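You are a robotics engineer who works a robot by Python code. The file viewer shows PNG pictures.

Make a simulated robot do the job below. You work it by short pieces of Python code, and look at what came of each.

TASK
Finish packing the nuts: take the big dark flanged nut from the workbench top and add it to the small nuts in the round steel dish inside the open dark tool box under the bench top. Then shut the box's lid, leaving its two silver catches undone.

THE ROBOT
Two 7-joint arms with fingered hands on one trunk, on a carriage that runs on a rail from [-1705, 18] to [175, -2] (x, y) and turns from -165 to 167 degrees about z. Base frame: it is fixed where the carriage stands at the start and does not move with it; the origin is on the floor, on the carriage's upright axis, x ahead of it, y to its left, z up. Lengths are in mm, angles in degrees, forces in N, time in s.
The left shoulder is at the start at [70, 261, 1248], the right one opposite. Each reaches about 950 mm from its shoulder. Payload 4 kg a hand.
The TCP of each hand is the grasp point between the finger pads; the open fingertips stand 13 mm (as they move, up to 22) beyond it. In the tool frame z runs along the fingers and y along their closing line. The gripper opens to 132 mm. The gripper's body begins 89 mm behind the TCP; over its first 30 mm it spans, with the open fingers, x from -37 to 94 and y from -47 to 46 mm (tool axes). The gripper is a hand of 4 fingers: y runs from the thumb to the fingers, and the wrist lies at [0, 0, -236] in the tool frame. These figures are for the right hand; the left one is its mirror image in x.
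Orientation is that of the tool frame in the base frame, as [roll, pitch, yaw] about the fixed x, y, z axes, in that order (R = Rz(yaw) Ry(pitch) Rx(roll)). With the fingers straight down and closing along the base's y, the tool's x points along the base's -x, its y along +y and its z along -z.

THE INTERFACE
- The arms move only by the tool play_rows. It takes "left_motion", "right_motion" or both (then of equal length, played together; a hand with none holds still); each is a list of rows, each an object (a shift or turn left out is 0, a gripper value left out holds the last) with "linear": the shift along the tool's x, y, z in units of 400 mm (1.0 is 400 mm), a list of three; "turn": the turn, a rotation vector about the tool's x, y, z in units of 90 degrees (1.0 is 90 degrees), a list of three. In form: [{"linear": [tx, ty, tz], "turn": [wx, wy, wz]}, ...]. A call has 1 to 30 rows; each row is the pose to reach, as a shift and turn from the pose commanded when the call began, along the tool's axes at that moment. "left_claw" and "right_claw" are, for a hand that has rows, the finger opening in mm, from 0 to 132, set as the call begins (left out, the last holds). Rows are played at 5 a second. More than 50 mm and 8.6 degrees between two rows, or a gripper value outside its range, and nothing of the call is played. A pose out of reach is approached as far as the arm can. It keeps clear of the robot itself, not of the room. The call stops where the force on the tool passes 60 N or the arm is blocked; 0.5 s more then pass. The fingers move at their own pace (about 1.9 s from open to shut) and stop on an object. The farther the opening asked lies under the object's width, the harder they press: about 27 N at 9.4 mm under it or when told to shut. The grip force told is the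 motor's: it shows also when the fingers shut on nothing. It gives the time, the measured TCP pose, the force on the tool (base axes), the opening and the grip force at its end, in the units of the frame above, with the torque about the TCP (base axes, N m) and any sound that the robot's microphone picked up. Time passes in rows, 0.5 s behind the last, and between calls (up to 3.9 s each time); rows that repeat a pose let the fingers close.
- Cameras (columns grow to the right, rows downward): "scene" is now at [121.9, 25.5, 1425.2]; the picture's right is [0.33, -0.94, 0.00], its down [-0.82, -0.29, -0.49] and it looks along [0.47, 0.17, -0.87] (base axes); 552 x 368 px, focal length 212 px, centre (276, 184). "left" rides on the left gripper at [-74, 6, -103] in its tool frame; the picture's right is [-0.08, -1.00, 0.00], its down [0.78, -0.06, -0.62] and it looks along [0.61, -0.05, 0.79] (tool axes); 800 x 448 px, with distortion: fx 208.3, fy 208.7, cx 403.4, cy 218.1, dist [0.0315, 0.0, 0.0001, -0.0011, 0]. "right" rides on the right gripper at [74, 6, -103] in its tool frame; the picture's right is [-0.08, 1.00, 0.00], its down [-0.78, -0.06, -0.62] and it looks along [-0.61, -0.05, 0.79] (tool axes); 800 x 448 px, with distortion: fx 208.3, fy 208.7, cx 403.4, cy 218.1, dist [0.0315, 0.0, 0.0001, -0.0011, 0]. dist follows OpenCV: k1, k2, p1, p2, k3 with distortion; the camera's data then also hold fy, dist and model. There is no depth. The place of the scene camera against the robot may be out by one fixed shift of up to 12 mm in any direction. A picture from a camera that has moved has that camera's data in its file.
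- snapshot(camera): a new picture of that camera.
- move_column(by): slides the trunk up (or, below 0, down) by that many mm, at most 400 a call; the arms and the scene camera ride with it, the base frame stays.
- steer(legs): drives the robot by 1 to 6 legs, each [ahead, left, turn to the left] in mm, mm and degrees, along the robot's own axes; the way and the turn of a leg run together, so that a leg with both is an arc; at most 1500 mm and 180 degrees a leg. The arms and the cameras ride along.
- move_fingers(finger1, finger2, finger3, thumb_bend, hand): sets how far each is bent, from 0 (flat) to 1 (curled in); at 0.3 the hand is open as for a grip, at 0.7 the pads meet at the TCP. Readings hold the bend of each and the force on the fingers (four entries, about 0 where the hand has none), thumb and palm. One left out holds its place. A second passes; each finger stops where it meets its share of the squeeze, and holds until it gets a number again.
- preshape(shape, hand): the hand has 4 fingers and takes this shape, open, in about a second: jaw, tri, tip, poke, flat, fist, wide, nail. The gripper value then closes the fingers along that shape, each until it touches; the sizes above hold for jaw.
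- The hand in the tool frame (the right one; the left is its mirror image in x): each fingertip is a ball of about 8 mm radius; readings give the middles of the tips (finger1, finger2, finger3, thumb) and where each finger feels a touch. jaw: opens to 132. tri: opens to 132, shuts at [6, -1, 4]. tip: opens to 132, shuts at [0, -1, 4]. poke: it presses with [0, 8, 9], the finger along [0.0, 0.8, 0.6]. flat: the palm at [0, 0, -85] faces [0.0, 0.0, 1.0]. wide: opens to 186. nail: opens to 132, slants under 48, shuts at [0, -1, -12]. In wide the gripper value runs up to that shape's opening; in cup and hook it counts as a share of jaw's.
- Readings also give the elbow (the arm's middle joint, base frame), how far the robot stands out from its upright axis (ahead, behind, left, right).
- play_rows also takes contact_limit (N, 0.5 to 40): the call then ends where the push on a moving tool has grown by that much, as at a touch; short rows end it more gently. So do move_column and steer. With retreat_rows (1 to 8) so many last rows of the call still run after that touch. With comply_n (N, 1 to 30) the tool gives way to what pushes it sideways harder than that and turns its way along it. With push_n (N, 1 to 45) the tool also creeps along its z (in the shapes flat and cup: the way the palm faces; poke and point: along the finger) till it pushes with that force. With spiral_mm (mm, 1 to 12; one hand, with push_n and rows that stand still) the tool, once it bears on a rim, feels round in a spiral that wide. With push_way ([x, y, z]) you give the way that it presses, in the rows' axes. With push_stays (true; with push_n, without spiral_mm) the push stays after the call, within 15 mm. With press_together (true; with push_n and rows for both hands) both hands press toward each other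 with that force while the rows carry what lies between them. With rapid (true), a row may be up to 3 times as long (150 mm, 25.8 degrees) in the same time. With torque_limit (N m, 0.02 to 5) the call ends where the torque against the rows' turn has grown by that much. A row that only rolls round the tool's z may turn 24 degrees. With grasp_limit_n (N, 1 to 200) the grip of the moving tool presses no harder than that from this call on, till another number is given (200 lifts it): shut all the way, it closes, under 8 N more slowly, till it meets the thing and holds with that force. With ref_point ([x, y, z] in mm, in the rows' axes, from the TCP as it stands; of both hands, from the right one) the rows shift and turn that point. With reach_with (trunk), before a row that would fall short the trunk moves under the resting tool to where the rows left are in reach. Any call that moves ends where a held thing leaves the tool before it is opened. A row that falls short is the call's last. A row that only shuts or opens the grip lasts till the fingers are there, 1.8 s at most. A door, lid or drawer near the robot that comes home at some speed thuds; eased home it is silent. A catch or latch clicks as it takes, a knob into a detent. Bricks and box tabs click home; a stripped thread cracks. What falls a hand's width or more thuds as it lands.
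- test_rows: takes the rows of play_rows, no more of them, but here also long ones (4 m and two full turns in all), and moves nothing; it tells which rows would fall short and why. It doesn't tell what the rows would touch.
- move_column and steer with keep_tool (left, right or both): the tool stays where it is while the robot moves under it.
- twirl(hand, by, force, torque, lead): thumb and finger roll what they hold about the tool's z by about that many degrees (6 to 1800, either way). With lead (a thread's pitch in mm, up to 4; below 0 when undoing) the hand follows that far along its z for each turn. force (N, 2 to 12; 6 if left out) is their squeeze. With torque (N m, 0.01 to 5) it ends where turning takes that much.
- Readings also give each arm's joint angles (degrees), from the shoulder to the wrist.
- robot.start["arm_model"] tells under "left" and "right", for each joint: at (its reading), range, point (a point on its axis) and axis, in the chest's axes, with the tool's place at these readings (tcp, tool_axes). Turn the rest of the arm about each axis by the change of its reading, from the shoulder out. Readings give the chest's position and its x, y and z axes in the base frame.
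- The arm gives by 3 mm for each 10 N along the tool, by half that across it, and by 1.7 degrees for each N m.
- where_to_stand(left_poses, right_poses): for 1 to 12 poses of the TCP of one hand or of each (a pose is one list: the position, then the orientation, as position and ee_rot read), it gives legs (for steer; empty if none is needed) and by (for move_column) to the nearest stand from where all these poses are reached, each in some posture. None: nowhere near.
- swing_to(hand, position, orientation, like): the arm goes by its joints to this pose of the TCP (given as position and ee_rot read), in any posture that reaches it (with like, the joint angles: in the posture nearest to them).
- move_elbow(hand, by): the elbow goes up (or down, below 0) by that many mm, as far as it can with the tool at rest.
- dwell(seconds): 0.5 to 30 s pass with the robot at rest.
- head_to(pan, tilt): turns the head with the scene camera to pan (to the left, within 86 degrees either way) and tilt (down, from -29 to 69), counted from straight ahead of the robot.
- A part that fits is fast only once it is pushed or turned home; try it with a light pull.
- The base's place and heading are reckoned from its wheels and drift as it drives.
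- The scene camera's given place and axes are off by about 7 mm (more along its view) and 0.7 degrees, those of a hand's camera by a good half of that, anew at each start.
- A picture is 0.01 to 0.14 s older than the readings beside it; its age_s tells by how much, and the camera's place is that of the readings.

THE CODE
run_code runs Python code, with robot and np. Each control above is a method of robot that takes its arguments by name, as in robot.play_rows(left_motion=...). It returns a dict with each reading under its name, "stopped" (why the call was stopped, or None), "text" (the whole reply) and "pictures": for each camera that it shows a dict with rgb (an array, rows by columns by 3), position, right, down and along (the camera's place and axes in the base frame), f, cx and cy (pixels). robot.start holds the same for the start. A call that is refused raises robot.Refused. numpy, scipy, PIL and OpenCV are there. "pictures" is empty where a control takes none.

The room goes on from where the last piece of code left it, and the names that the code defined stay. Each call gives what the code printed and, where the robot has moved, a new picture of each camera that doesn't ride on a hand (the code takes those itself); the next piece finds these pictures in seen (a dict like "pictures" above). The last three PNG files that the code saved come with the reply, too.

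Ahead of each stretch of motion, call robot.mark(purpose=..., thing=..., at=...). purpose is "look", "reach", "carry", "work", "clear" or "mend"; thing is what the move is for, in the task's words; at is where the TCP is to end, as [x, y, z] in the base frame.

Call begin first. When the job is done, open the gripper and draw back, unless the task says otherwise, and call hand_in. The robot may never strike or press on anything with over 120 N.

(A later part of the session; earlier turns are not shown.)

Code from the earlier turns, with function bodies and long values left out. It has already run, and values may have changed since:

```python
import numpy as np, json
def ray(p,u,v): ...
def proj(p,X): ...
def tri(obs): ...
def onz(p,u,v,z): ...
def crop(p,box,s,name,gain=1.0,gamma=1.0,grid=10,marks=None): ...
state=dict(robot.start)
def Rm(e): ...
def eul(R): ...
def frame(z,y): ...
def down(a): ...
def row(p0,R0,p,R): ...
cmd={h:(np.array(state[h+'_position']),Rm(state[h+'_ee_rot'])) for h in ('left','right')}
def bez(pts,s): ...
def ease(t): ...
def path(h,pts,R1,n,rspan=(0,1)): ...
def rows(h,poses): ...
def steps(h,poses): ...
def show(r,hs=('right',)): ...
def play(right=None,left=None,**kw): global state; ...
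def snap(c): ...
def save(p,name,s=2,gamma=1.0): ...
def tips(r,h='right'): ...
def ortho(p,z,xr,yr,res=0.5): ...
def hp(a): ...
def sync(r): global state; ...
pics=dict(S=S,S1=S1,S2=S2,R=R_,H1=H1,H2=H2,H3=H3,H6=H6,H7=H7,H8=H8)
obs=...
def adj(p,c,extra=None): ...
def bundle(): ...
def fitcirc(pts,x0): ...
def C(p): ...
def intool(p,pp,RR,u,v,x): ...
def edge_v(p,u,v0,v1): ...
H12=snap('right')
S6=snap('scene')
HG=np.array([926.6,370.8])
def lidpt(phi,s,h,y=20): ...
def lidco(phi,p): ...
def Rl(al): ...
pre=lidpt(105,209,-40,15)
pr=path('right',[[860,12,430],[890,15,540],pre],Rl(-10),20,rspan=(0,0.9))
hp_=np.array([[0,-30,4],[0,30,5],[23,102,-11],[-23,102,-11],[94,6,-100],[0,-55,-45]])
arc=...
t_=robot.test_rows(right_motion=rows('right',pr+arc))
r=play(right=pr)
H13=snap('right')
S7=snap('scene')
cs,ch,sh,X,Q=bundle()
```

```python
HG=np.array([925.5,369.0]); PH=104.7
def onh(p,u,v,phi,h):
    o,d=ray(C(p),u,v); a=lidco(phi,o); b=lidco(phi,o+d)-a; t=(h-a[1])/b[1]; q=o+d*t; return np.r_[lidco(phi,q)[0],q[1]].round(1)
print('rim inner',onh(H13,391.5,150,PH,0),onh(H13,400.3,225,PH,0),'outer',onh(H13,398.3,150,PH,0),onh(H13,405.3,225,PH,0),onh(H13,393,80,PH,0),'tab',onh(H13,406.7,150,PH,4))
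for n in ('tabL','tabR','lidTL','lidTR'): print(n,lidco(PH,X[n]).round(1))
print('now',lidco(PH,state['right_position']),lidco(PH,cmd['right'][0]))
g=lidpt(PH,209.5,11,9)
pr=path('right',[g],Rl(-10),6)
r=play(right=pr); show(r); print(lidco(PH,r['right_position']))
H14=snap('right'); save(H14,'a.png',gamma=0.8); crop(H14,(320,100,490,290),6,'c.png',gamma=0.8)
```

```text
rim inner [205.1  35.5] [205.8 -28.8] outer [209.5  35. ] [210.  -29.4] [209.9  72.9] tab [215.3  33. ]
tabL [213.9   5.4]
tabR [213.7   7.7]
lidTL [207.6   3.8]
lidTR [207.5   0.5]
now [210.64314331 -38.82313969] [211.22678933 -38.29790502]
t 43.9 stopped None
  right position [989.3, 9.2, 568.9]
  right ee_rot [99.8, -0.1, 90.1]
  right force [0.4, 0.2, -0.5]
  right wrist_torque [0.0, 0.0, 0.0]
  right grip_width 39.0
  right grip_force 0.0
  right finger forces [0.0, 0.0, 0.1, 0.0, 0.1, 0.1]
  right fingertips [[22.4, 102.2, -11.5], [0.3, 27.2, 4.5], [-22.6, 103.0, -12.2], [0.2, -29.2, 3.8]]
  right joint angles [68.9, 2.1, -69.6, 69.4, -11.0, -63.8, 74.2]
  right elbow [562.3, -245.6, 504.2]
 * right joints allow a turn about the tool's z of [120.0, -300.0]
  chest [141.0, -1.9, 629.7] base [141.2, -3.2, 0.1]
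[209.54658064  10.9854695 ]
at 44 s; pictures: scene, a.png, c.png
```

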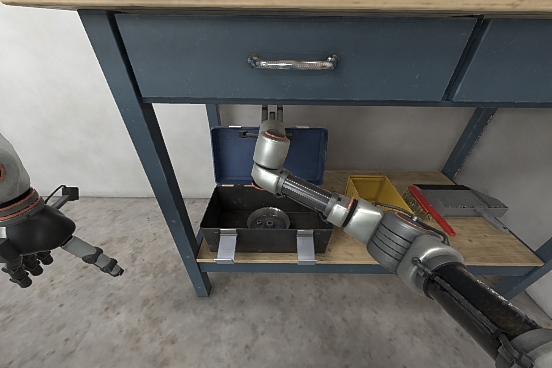

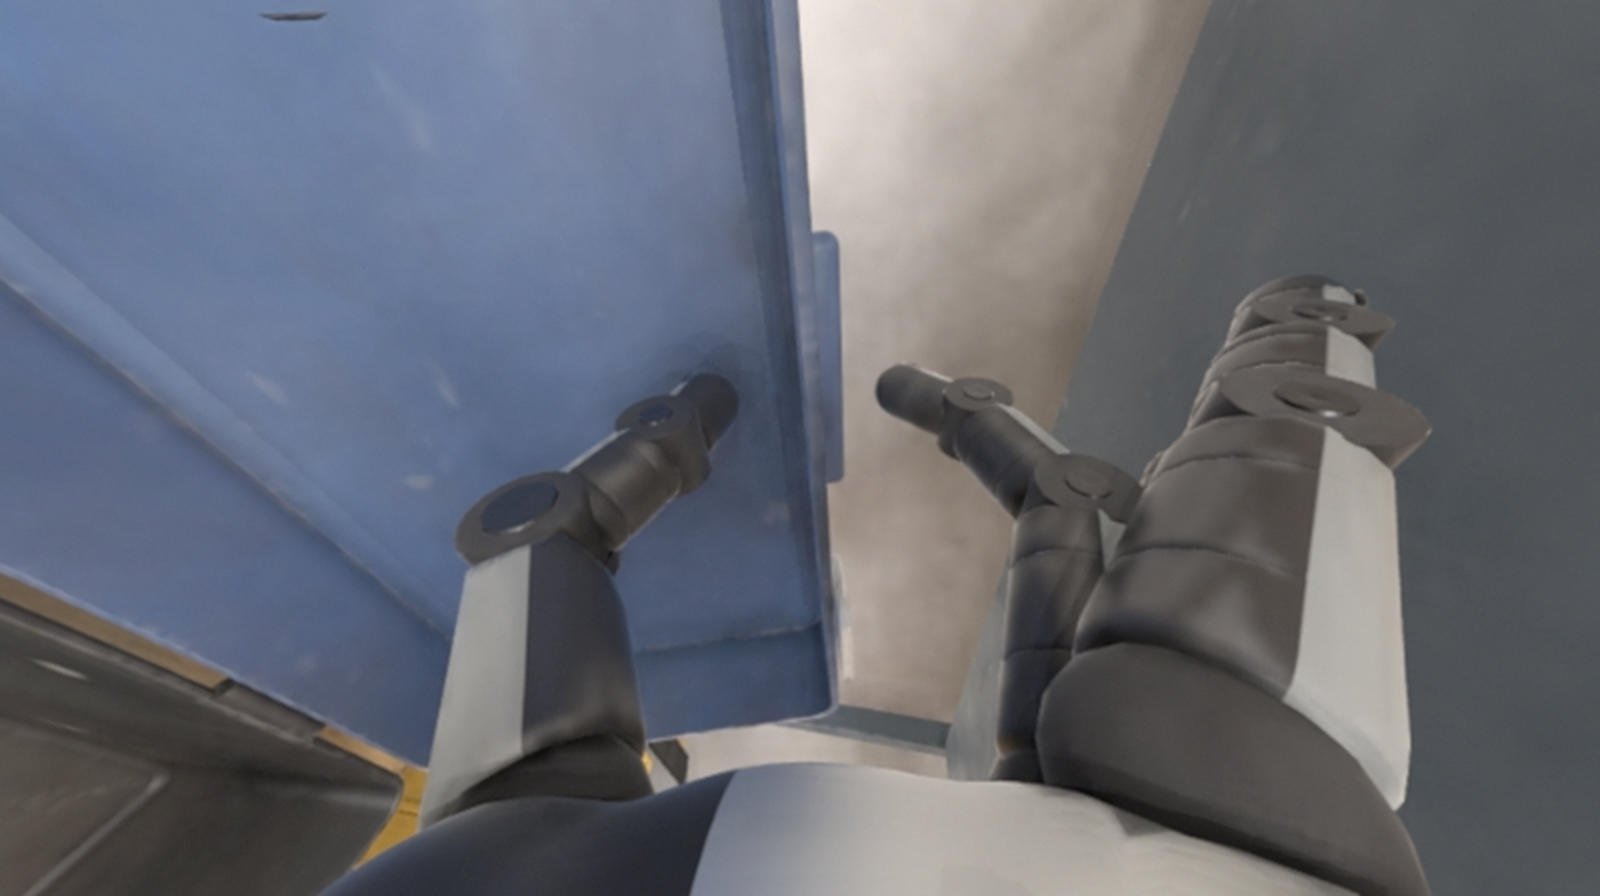

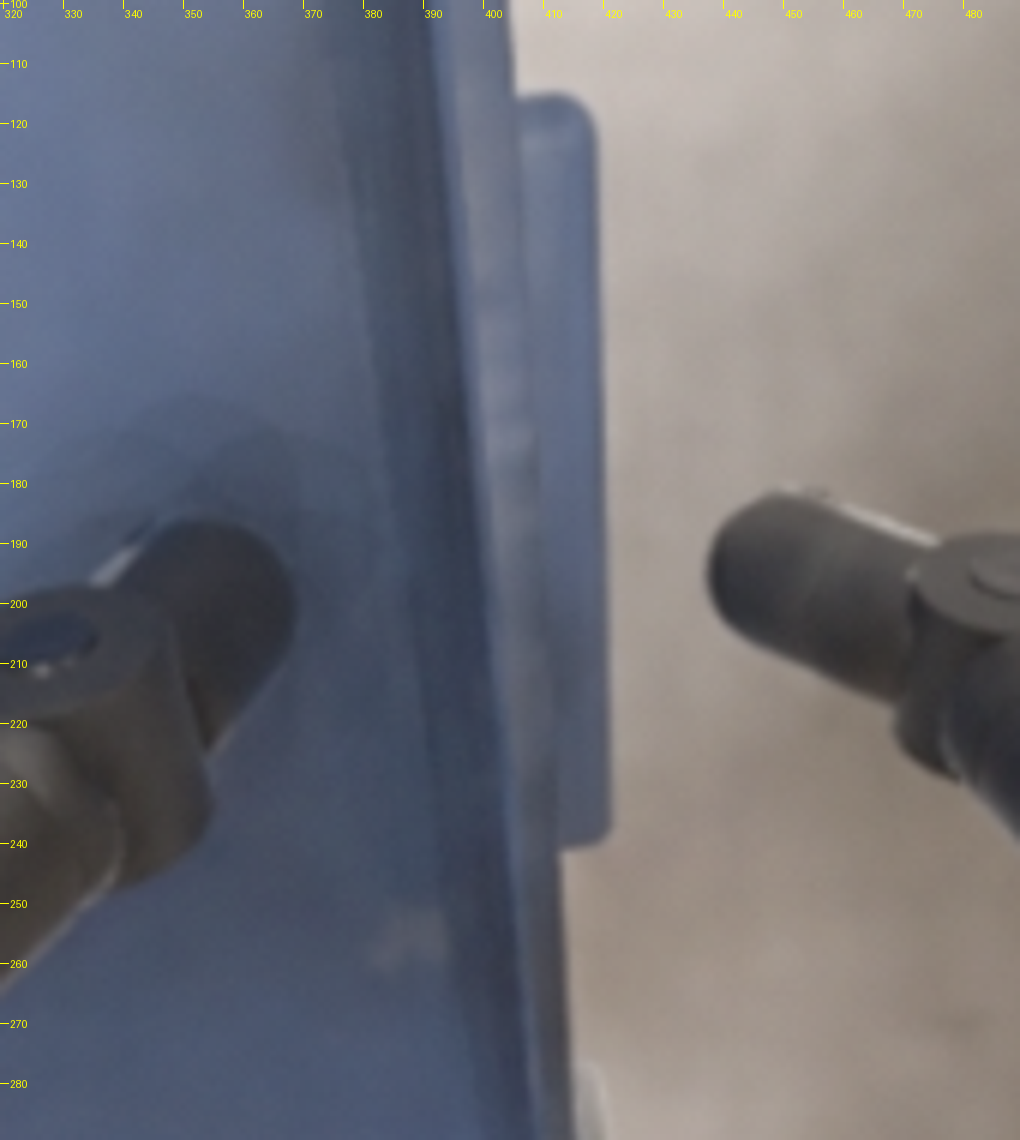

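```python
def t2(n,a,b):
    x,e=tri([(C(H13),*a),(C(H14),*b)]); print(n,x,lidco(PH,x).round(1),e)
t2('tab R under',(406.5,203.4),(417,240.3))
t2('tab L sil',(399,107.6),(411,114.7))
t2('spot',(386,228),(387.5,256.3))
t2('corner',(410,311.5),(416.5,355))
t2('dot',(221.5,36),(147,8))
print('rim inner',onh(H14,400.3,190,PH,0),'outer',onh(H14,409.7,190,PH,0),'tab',onh(H14,420.5,190,PH,5))
print([lidco(PH,t).round(1) for t in tips(state)])
crop(H14,(385,105,435,135),20,'a.png',gamma=0.9,grid=5); crop(H14,(300,280,440,380),9,'b.png',gamma=0.8)
```

```text
tab R under [978.6  -6.9 575.1] [212.8  -0.9] [0.6, 0.6]
tab L sil [958.9  63.5 578.3] [210.9 -20.8] [0.1, 0.1]
spot [1019.   -70.   540.7] [189.8  46.9] [0.3, 0.3]
corner [ 974.1 -163.5  570.5] [207.2  -4.1] [0.4, 0.4]
dot [1007.5   98.   454.5] [103.5  57.6] [0.1, 0.1]
rim inner [206.5  26.9] outer [211.   26.4] tab [216.9  22.7]
[array([310.4,  -9.2]), array([237. ,  13.1]), array([311.1,  -9.9]), array([180.8,  17.3])]
at 44 s; pictures: a.png, b.png
```

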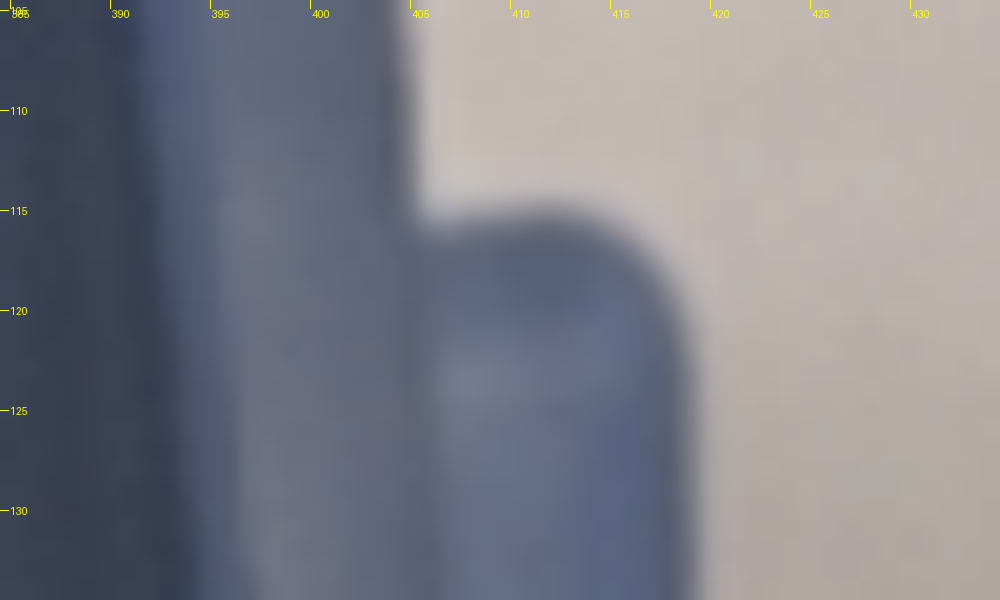

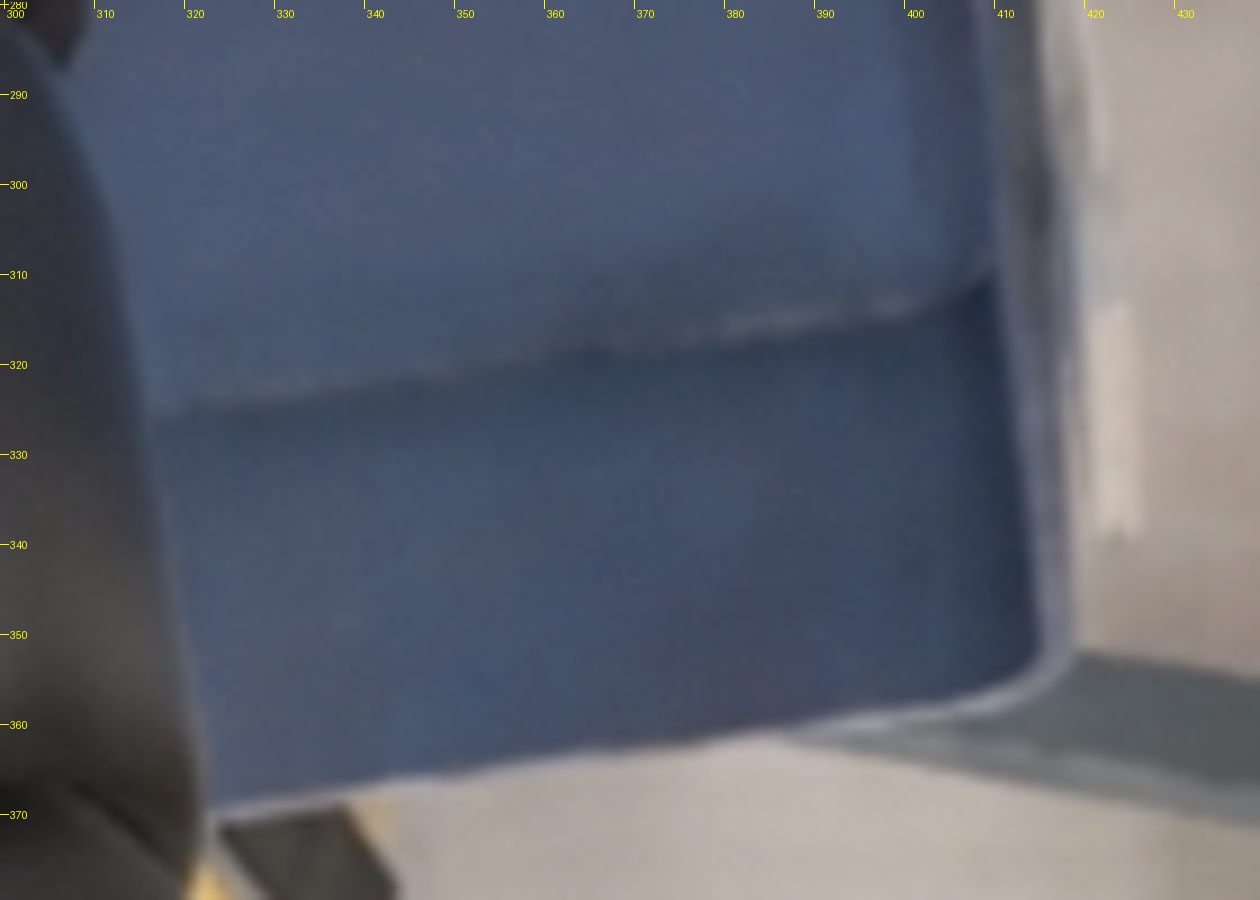

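```python
r=play(right=[cmd['right']]*2,right_claw=0,grasp_limit_n=6); show(r)
def rep(r,phi):
    p,R=np.array(r['right_position']),Rm(r['right_ee_rot'])
    T=tips(r); print('TCP',lidco(phi,p).round(1),'finger',lidco(phi,T[1]).round(1),'thumb',lidco(phi,T[3]).round(1))
    for t in (r.get('right_touch') or []):
        if t is not None: print('  touch',lidco(phi,p+R@np.array(t)).round(1))
    f=np.radians(phi); F=np.array(r.get('right_mean force') or r['right_force'])
    print('force along s, h',round(F@[-np.cos(f),0,np.sin(f)],1),round(F@[np.sin(f),0,np.cos(f)],1))
rep(r,PH)
H15=snap('right'); crop(H15,(320,100,490,290),6,'c.png',gamma=0.8)
```

```text
t 46.5 stopped None
  right position [990.3, 9.6, 567.7]
  right ee_rot [99.9, -0.1, 90.2]
  right force [0.9, 0.1, -1.4]
  right wrist_torque [0.0, 0.05, 0.02]
  right grip_width 5.9
  right grip_force 5.4
  right finger forces [0.1, 5.0, 0.1, 0.0, 5.4, 0.1]
  right fingertips [[22.2, 86.4, 0.1], [-0.7, 10.8, 4.8], [-22.8, 90.5, -1.7], [0.1, -9.9, 1.9]]
  right joint angles [68.9, 2.0, -69.6, 69.3, -10.8, -63.7, 74.1]
  right elbow [560.6, -250.4, 509.1]
 * left_mean force [0.1, 0.22, 0.08]
 * right_mean force [0.37, 0.16, 0.05]
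 * right_touch [None, [-0.3, 9.4, -1.1], None, [0.0, -3.3, 4.7]]
 * right joints allow a turn about the tool's z of [120.0, -300.0]
  chest [141.1, -1.9, 629.7] base [141.2, -3.2, 0.1]
TCP [208.6  12.3] finger [219.8  16.1] thumb [198.9  15. ]
  touch [217.9  10.4]
  touch [205.7  17.2]
force along s, h 0.1 0.3
at 47 s; pictures: scene, c.png
```

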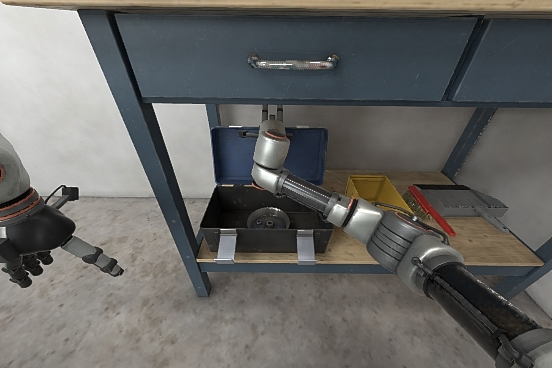

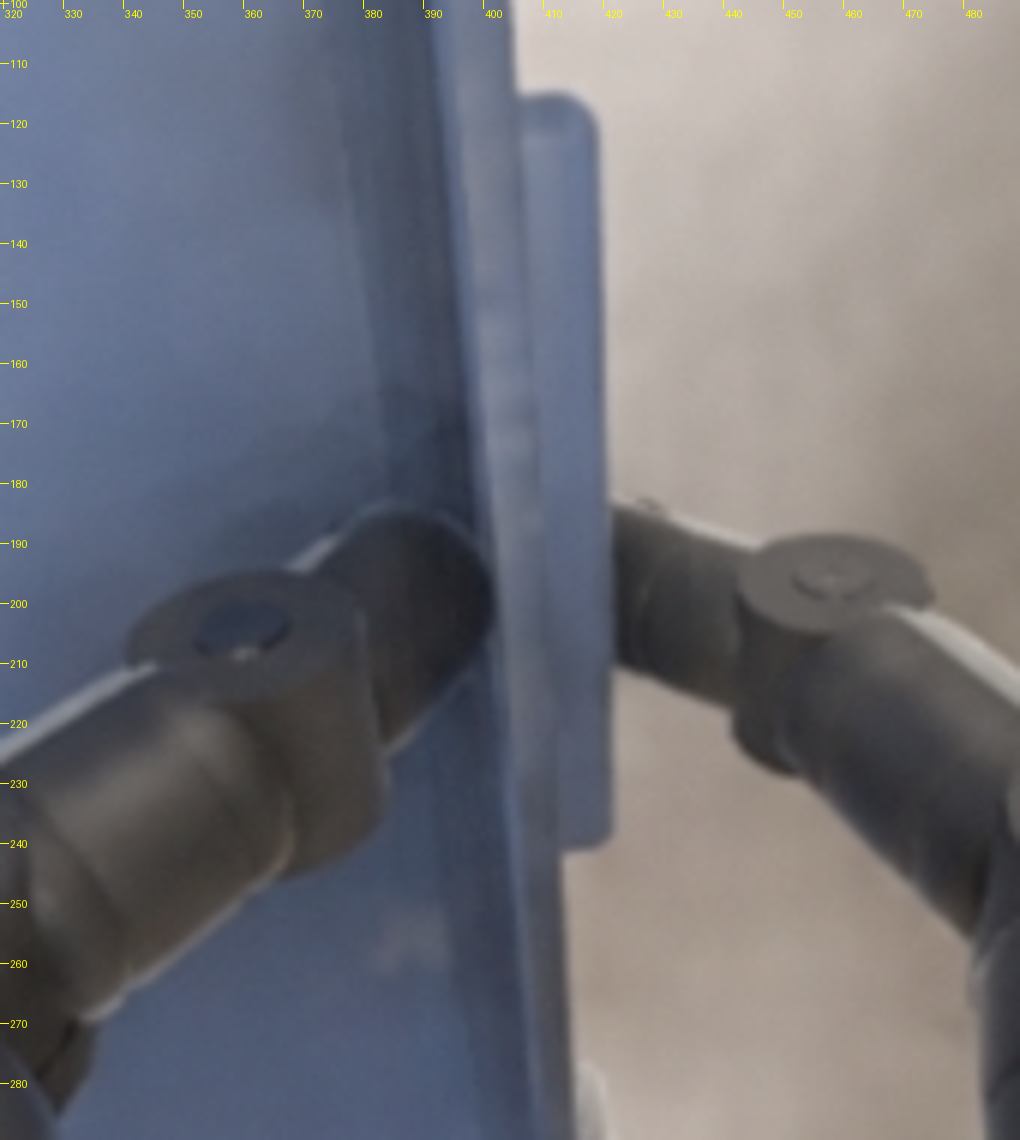

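```python
BT=[12,20,30,40,50,60,70,94.7]; ST=[222.7,220.7,217.7,214.5,212,210.9,210.2,208.7]; HT=[4.7,3.2,2,1.9,2.9,4.9,7.1,11.9]
def beta(phi): return np.interp(phi,[0,20,45,104.7],[12,21,35,94.7])
def lidpose(phi,ds=0.0,dh=0.0,y=9):
    b=beta(phi); return (lidpt(phi,np.interp(b,BT,ST)+ds,np.interp(b,BT,HT)+dh,y),Rl(b-phi))
print(cmd['right'][0],lidpose(PH,0.7,-0.9)[0])
t_=robot.test_rows(right_motion=rows('right',[lidpose(f,0.7,-0.9) for f in np.linspace(100,0,21)])); print(t_['text'])
robot.mark(purpose='work',thing="tool box's lid",at=lidpose(0)[0].round().tolist())
n=14
ps=[lidpose(PH+(55-PH)*ease(i/n),0.7*(1-ease(i/n)),-0.9) for i in range(1,n+1)]
if 'every row is in reach' in t_['text']:
    r=play(right=ps); show(r); rep(r,55)
    H16=snap('right'); S8=snap('scene'); save(H16,'a.png',gamma=0.8); crop(H16,(320,100,490,290),6,'c.png',gamma=0.8); crop(S8,(190,105,345,275),7,'b.png',gamma=0.7,marks=None)
```

```text
[989.30223467   9.         568.85125682] [989.27685888   9.         568.75453004]
every row is in reach
right fingertips at the last pose, as now bent (base frame): [[684.0, 31.0, 457.0], [704.0, 8.0, 383.0], [681.0, -15.0, 459.0], [707.0, 8.0, 362.0]]
t 49.9 stopped None
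  right position [803.2, 8.9, 544.0]
  right ee_rot [99.2, 0.0, 90.3]
  right force [2.0, 4.1, -1.1]
  right wrist_torque [-0.04, -0.29, 0.05]
  right grip_width 5.7
  right grip_force 6.5
  right finger forces [0.0, 10.3, 0.0, 0.0, 10.8, 0.0]
  right fingertips [[22.2, 86.4, 0.1], [-0.7, 10.8, 4.8], [-22.6, 77.8, 3.8], [0.4, -13.9, 5.0]]
  right joint angles [56.6, 8.6, -73.5, 107.3, -20.7, -91.5, 71.8]
  right elbow [526.1, -290.9, 428.8]
 * right_touch [None, [-1.6, 9.7, 15.3], None, [0.2, -11.0, -4.1]]
 * right joints allow a turn about the tool's z of [110.0, -320.0]
  chest [141.1, -1.8, 629.8] base [141.2, -3.2, 0.1]
TCP [2.135e+02 2.000e-01] finger [217.9  11.2] thumb [200.1  -5.9]
  touch [209.8  17.9]
  touch [208.5 -10.4]
force along s, h -2.0 1.0
at 50 s; pictures: scene, a.png, c.png, b.png
```

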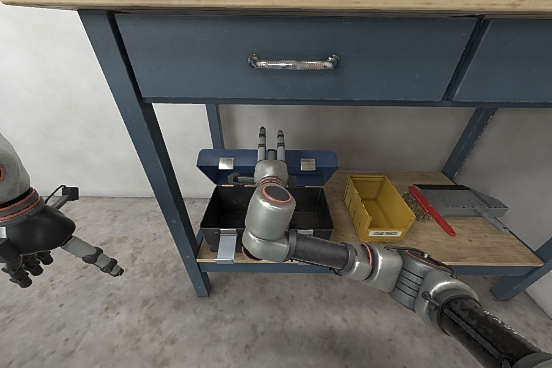

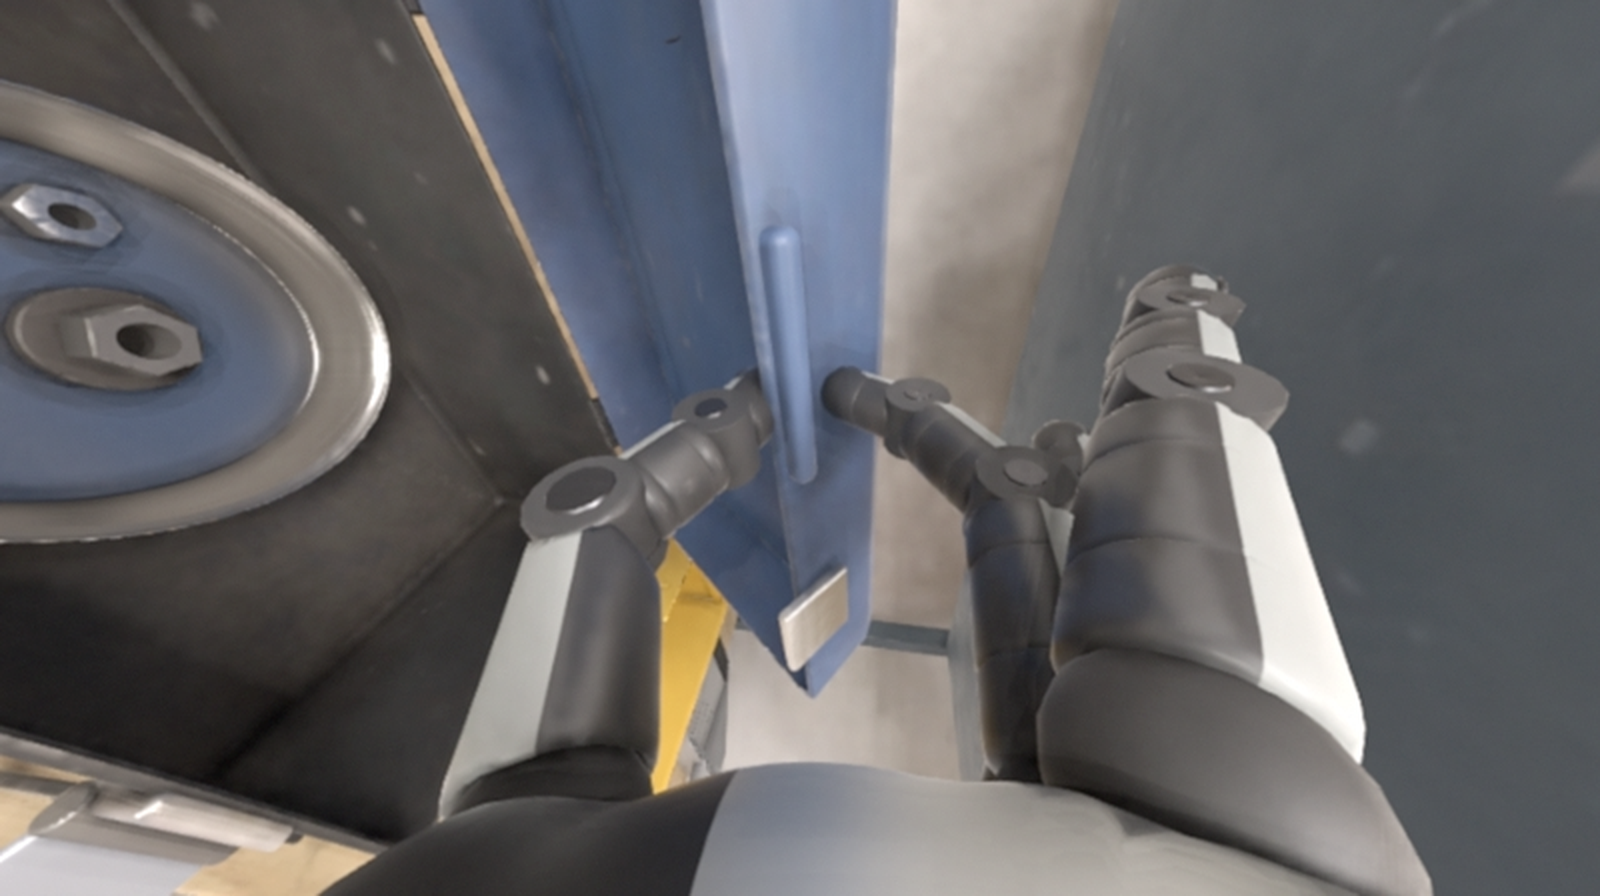

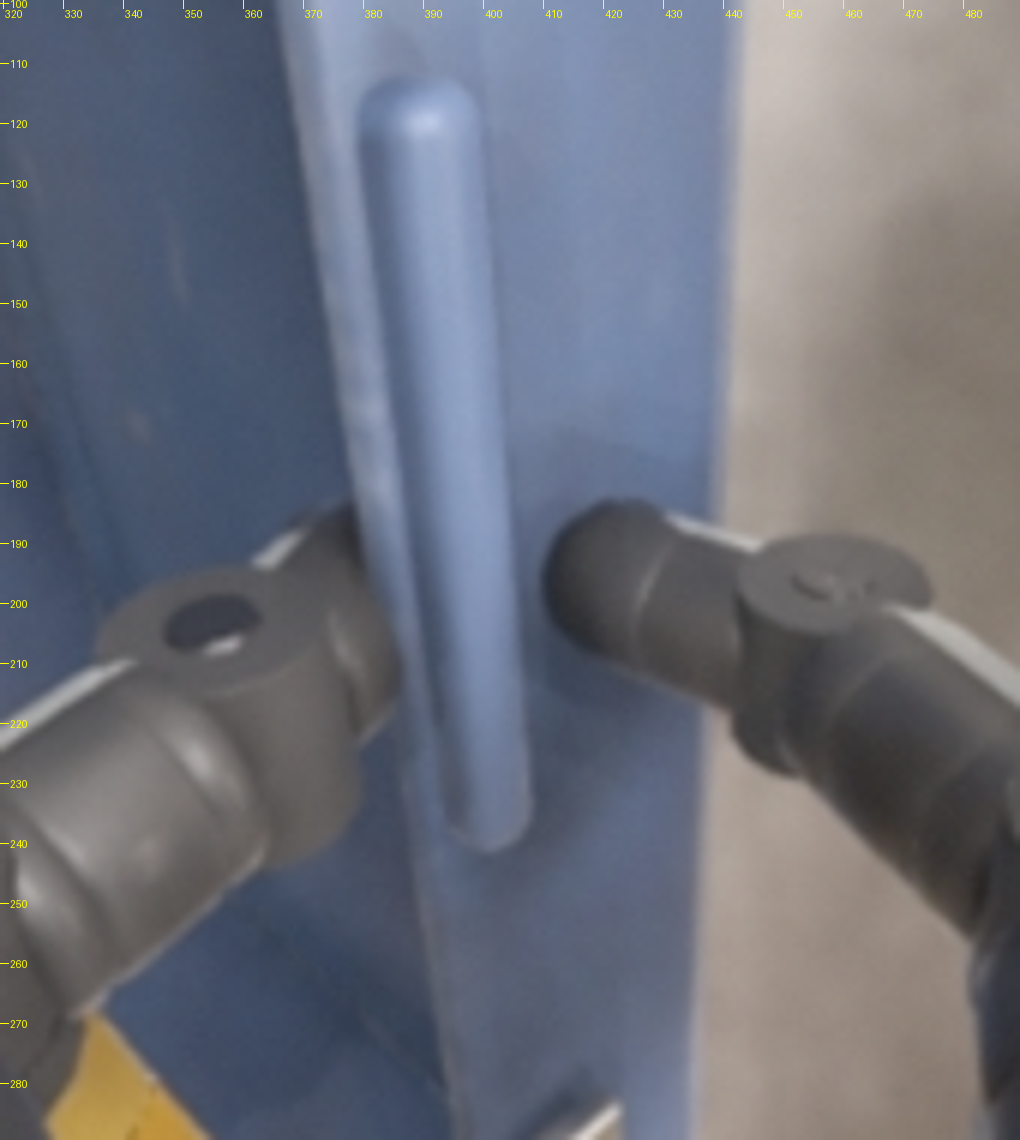

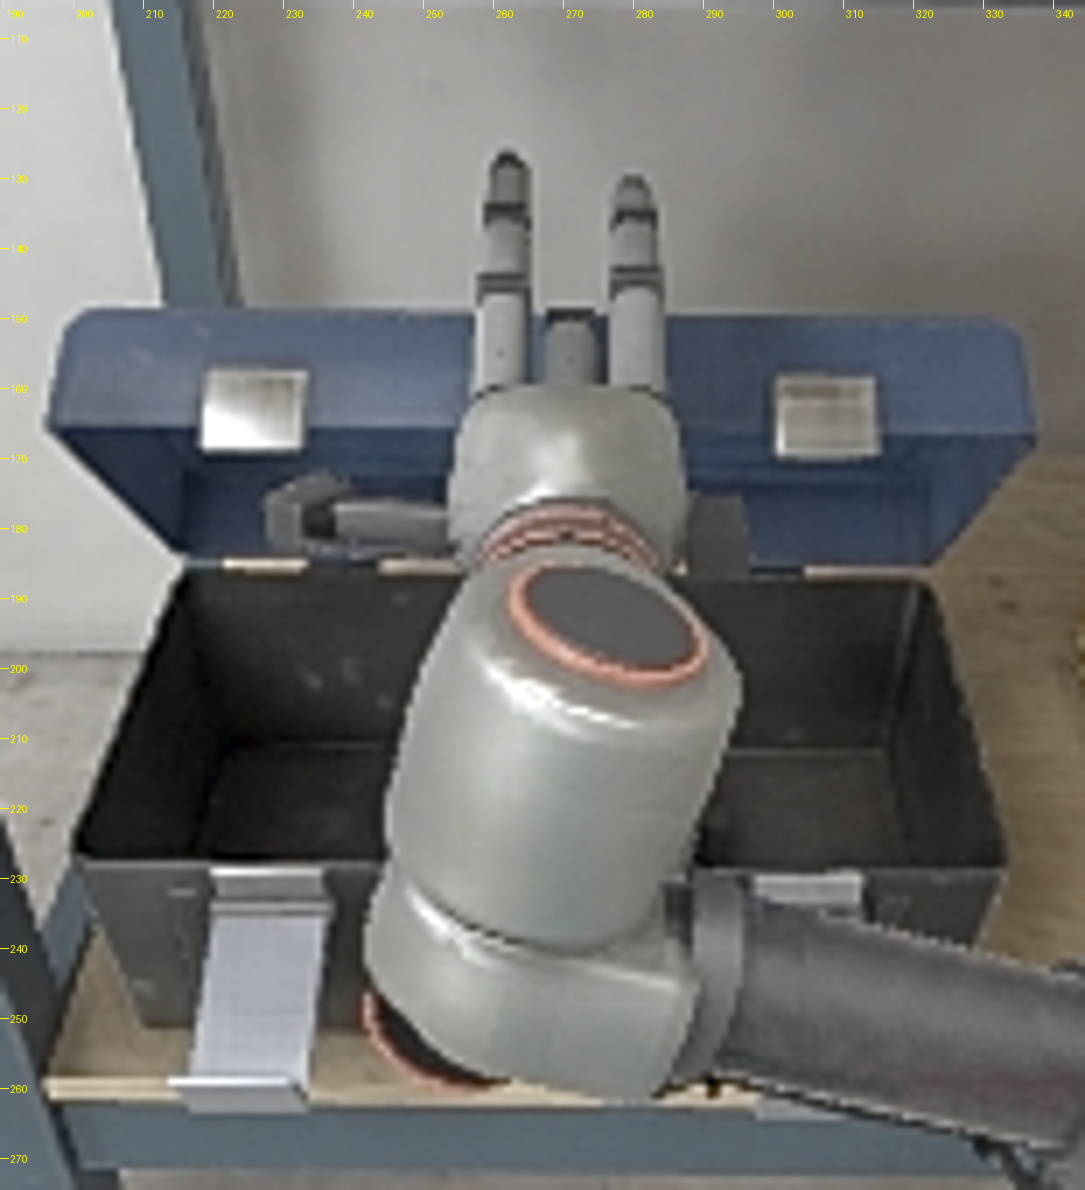

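```python
def tp(phi,s,h,al,y=9.6): return (lidpt(phi,s,h,y),Rl(al))
print(lidco(52.2,cmd['right'][0]))
n=11; ps=[]
for i in range(1,n+1):
    e=ease(i/n); f=52.2+(18-52.2)*e; al=-10+19*e; b=f+al
    s=210.5+14.5*np.cos(np.radians(b))-10*np.sin(np.radians(b))-1.3+0.5*e
    ps.append(tp(f,s,11.9-5*e,al))
print([lidco(18,ps[-1][0])])
r=play(right=ps+[ps[-1]]); show(r); rep(r,18)
H17=snap('right'); S9=snap('scene'); save(H17,'a.png',gamma=0.8); crop(H17,(250,100,490,290),5,'c.png',gamma=0.8); crop(S9,(180,150,360,300),7,'b.png',gamma=0.7,marks=None)
```

```text
[212.92213413  11.91542261]
[array([218.0796896,   6.9      ])]
t 52.4 stopped None
  right position [720.2, 9.2, 441.3]
  right ee_rot [80.2, 0.2, 90.1]
  right force [4.0, 1.3, -0.7]
  right wrist_torque [-0.07, -0.45, -0.03]
  right grip_width 6.0
  right grip_force 5.7
  right finger forces [0.0, 13.3, 0.1, 0.0, 15.2, 0.1]
  right fingertips [[22.2, 86.4, 0.1], [-0.1, 12.8, 5.7], [-22.6, 77.8, 3.8], [-0.9, -20.3, 7.3]]
  right joint angles [45.3, 14.0, -91.0, 102.4, -54.7, -89.6, 91.9]
  right elbow [472.2, -323.2, 368.8]
 * right_touch [None, [-1.7, 11.9, 14.5], None, [0.1, -13.8, 2.8]]
 * right joints allow a turn about the tool's z of [90.0, -290.0]
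  chest [141.2, -1.9, 629.2] base [141.2, -3.2, 0.1]
TCP [217.6   5.3] finger [218.5  19.3] thumb [201.7  -9.2]
  touch [210.3  22.6]
  touch [208.7  -5.6]
force along s, h -4.0 0.6
at 52 s; pictures: scene, a.png, c.png, b.png
```

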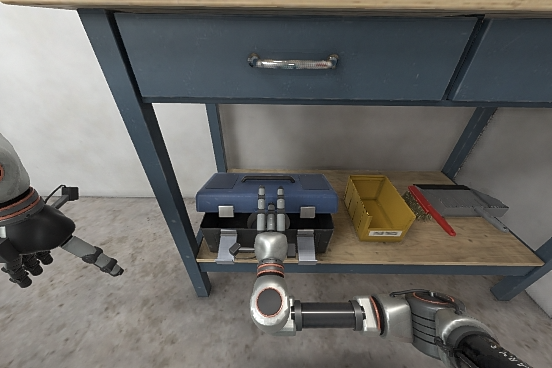

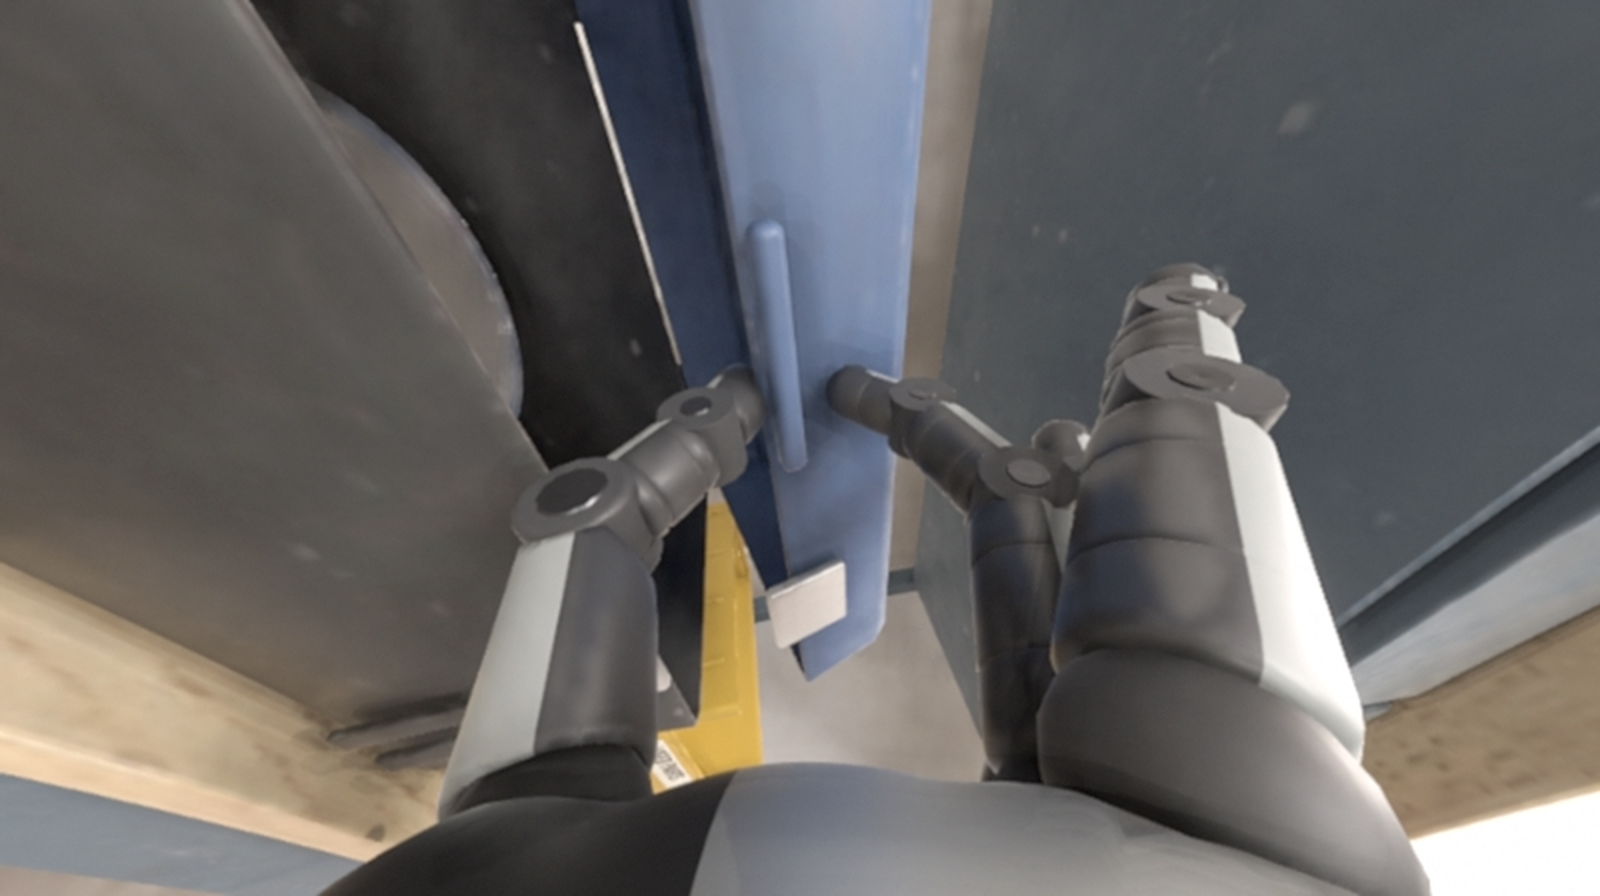

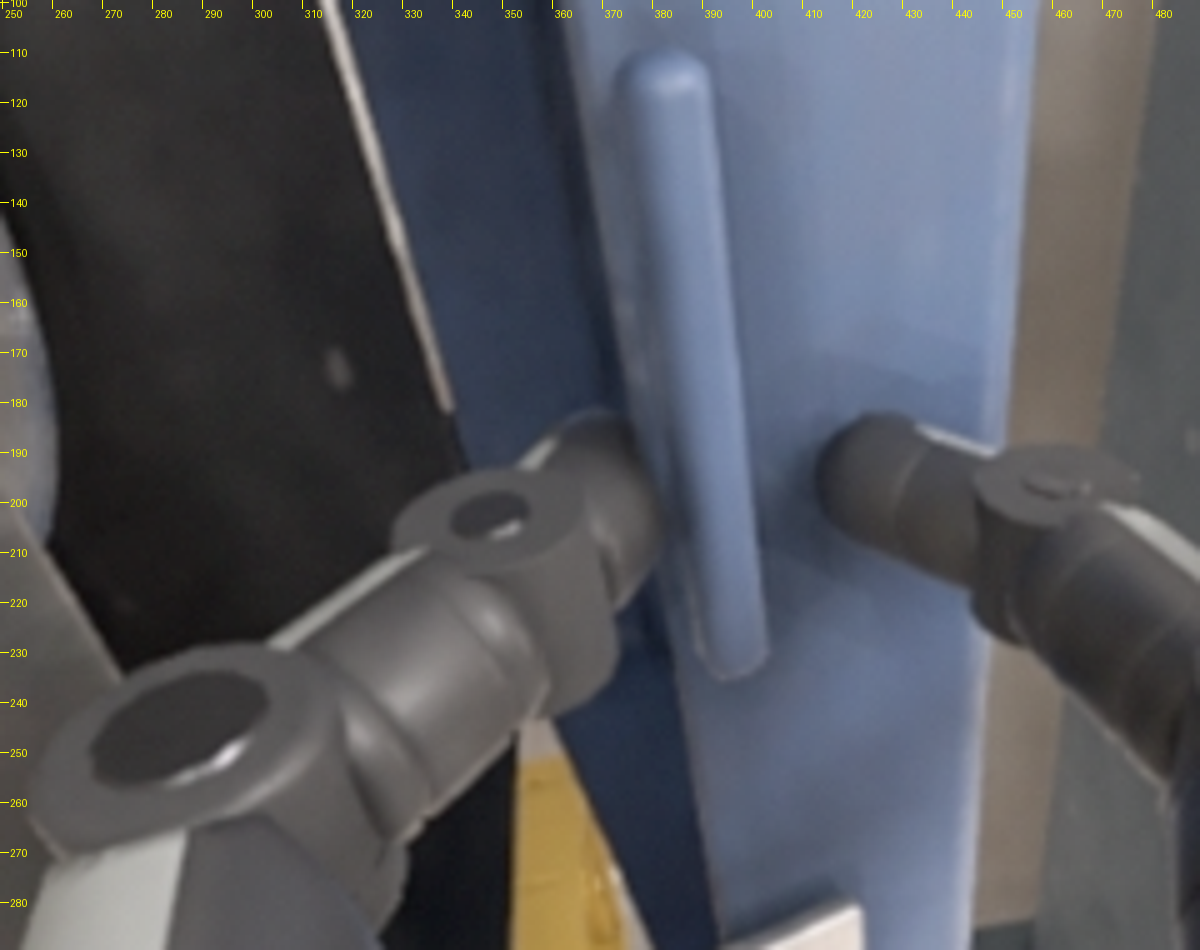

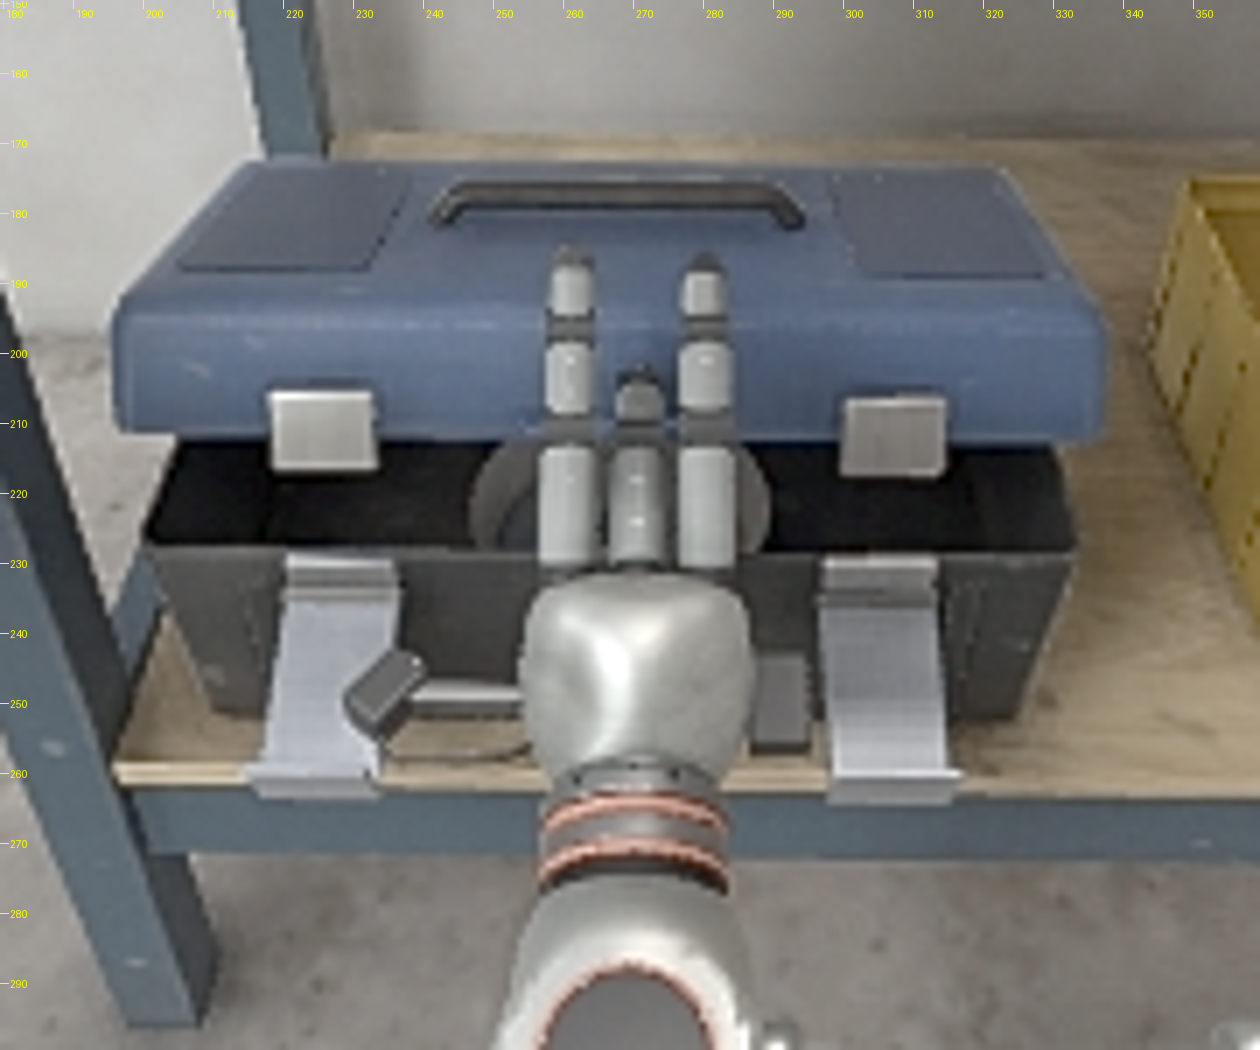

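```python
r=play(right=[cmd['right']]*3,right_claw=44); show(r); rep(r,18)
H18=snap('right'); S10=snap('scene'); save(H18,'a.png',gamma=0.8); crop(H18,(250,100,490,290),5,'c.png',gamma=0.8); crop(S10,(180,150,360,300),7,'b.png',gamma=0.7,marks=None)
```

```text
t 54.5 stopped None
  right position [718.9, 8.3, 439.6]
  right ee_rot [81.0, 0.0, 90.2]
  right force [1.7, -0.3, -2.2]
  right wrist_torque [0.0, -0.02, -0.02]
  right grip_width 44.8
  right grip_force 0.1
  right finger forces [0.1, 0.0, 0.1, 0.0, 3.2, 0.0]
  right fingertips [[23.1, 102.1, -12.4], [0.1, 30.5, 4.9], [-22.4, 101.0, -10.8], [-0.4, -32.9, 3.0]]
  right joint angles [45.2, 14.0, -90.8, 102.9, -54.0, -89.7, 91.3]
  right elbow [472.2, -323.2, 368.8]
 * left_mean force [-0.12, -0.19, 0.11]
 * right_mean force [1.07, 0.01, -2.38]
 * right_touch [None, None, None, [-0.2, -26.5, -1.1]]
 * right joints allow a turn about the tool's z of [90.0, -290.0]
  chest [141.8, -2.2, 628.3] base [141.2, -3.2, 0.1]
TCP [218.3   3.3] finger [227.8  32.7] thumb [200.7 -24.7]
  touch [207.3 -20.8]
force along s, h -1.8 -1.9
at 55 s; pictures: scene, a.png, c.png, b.png
```

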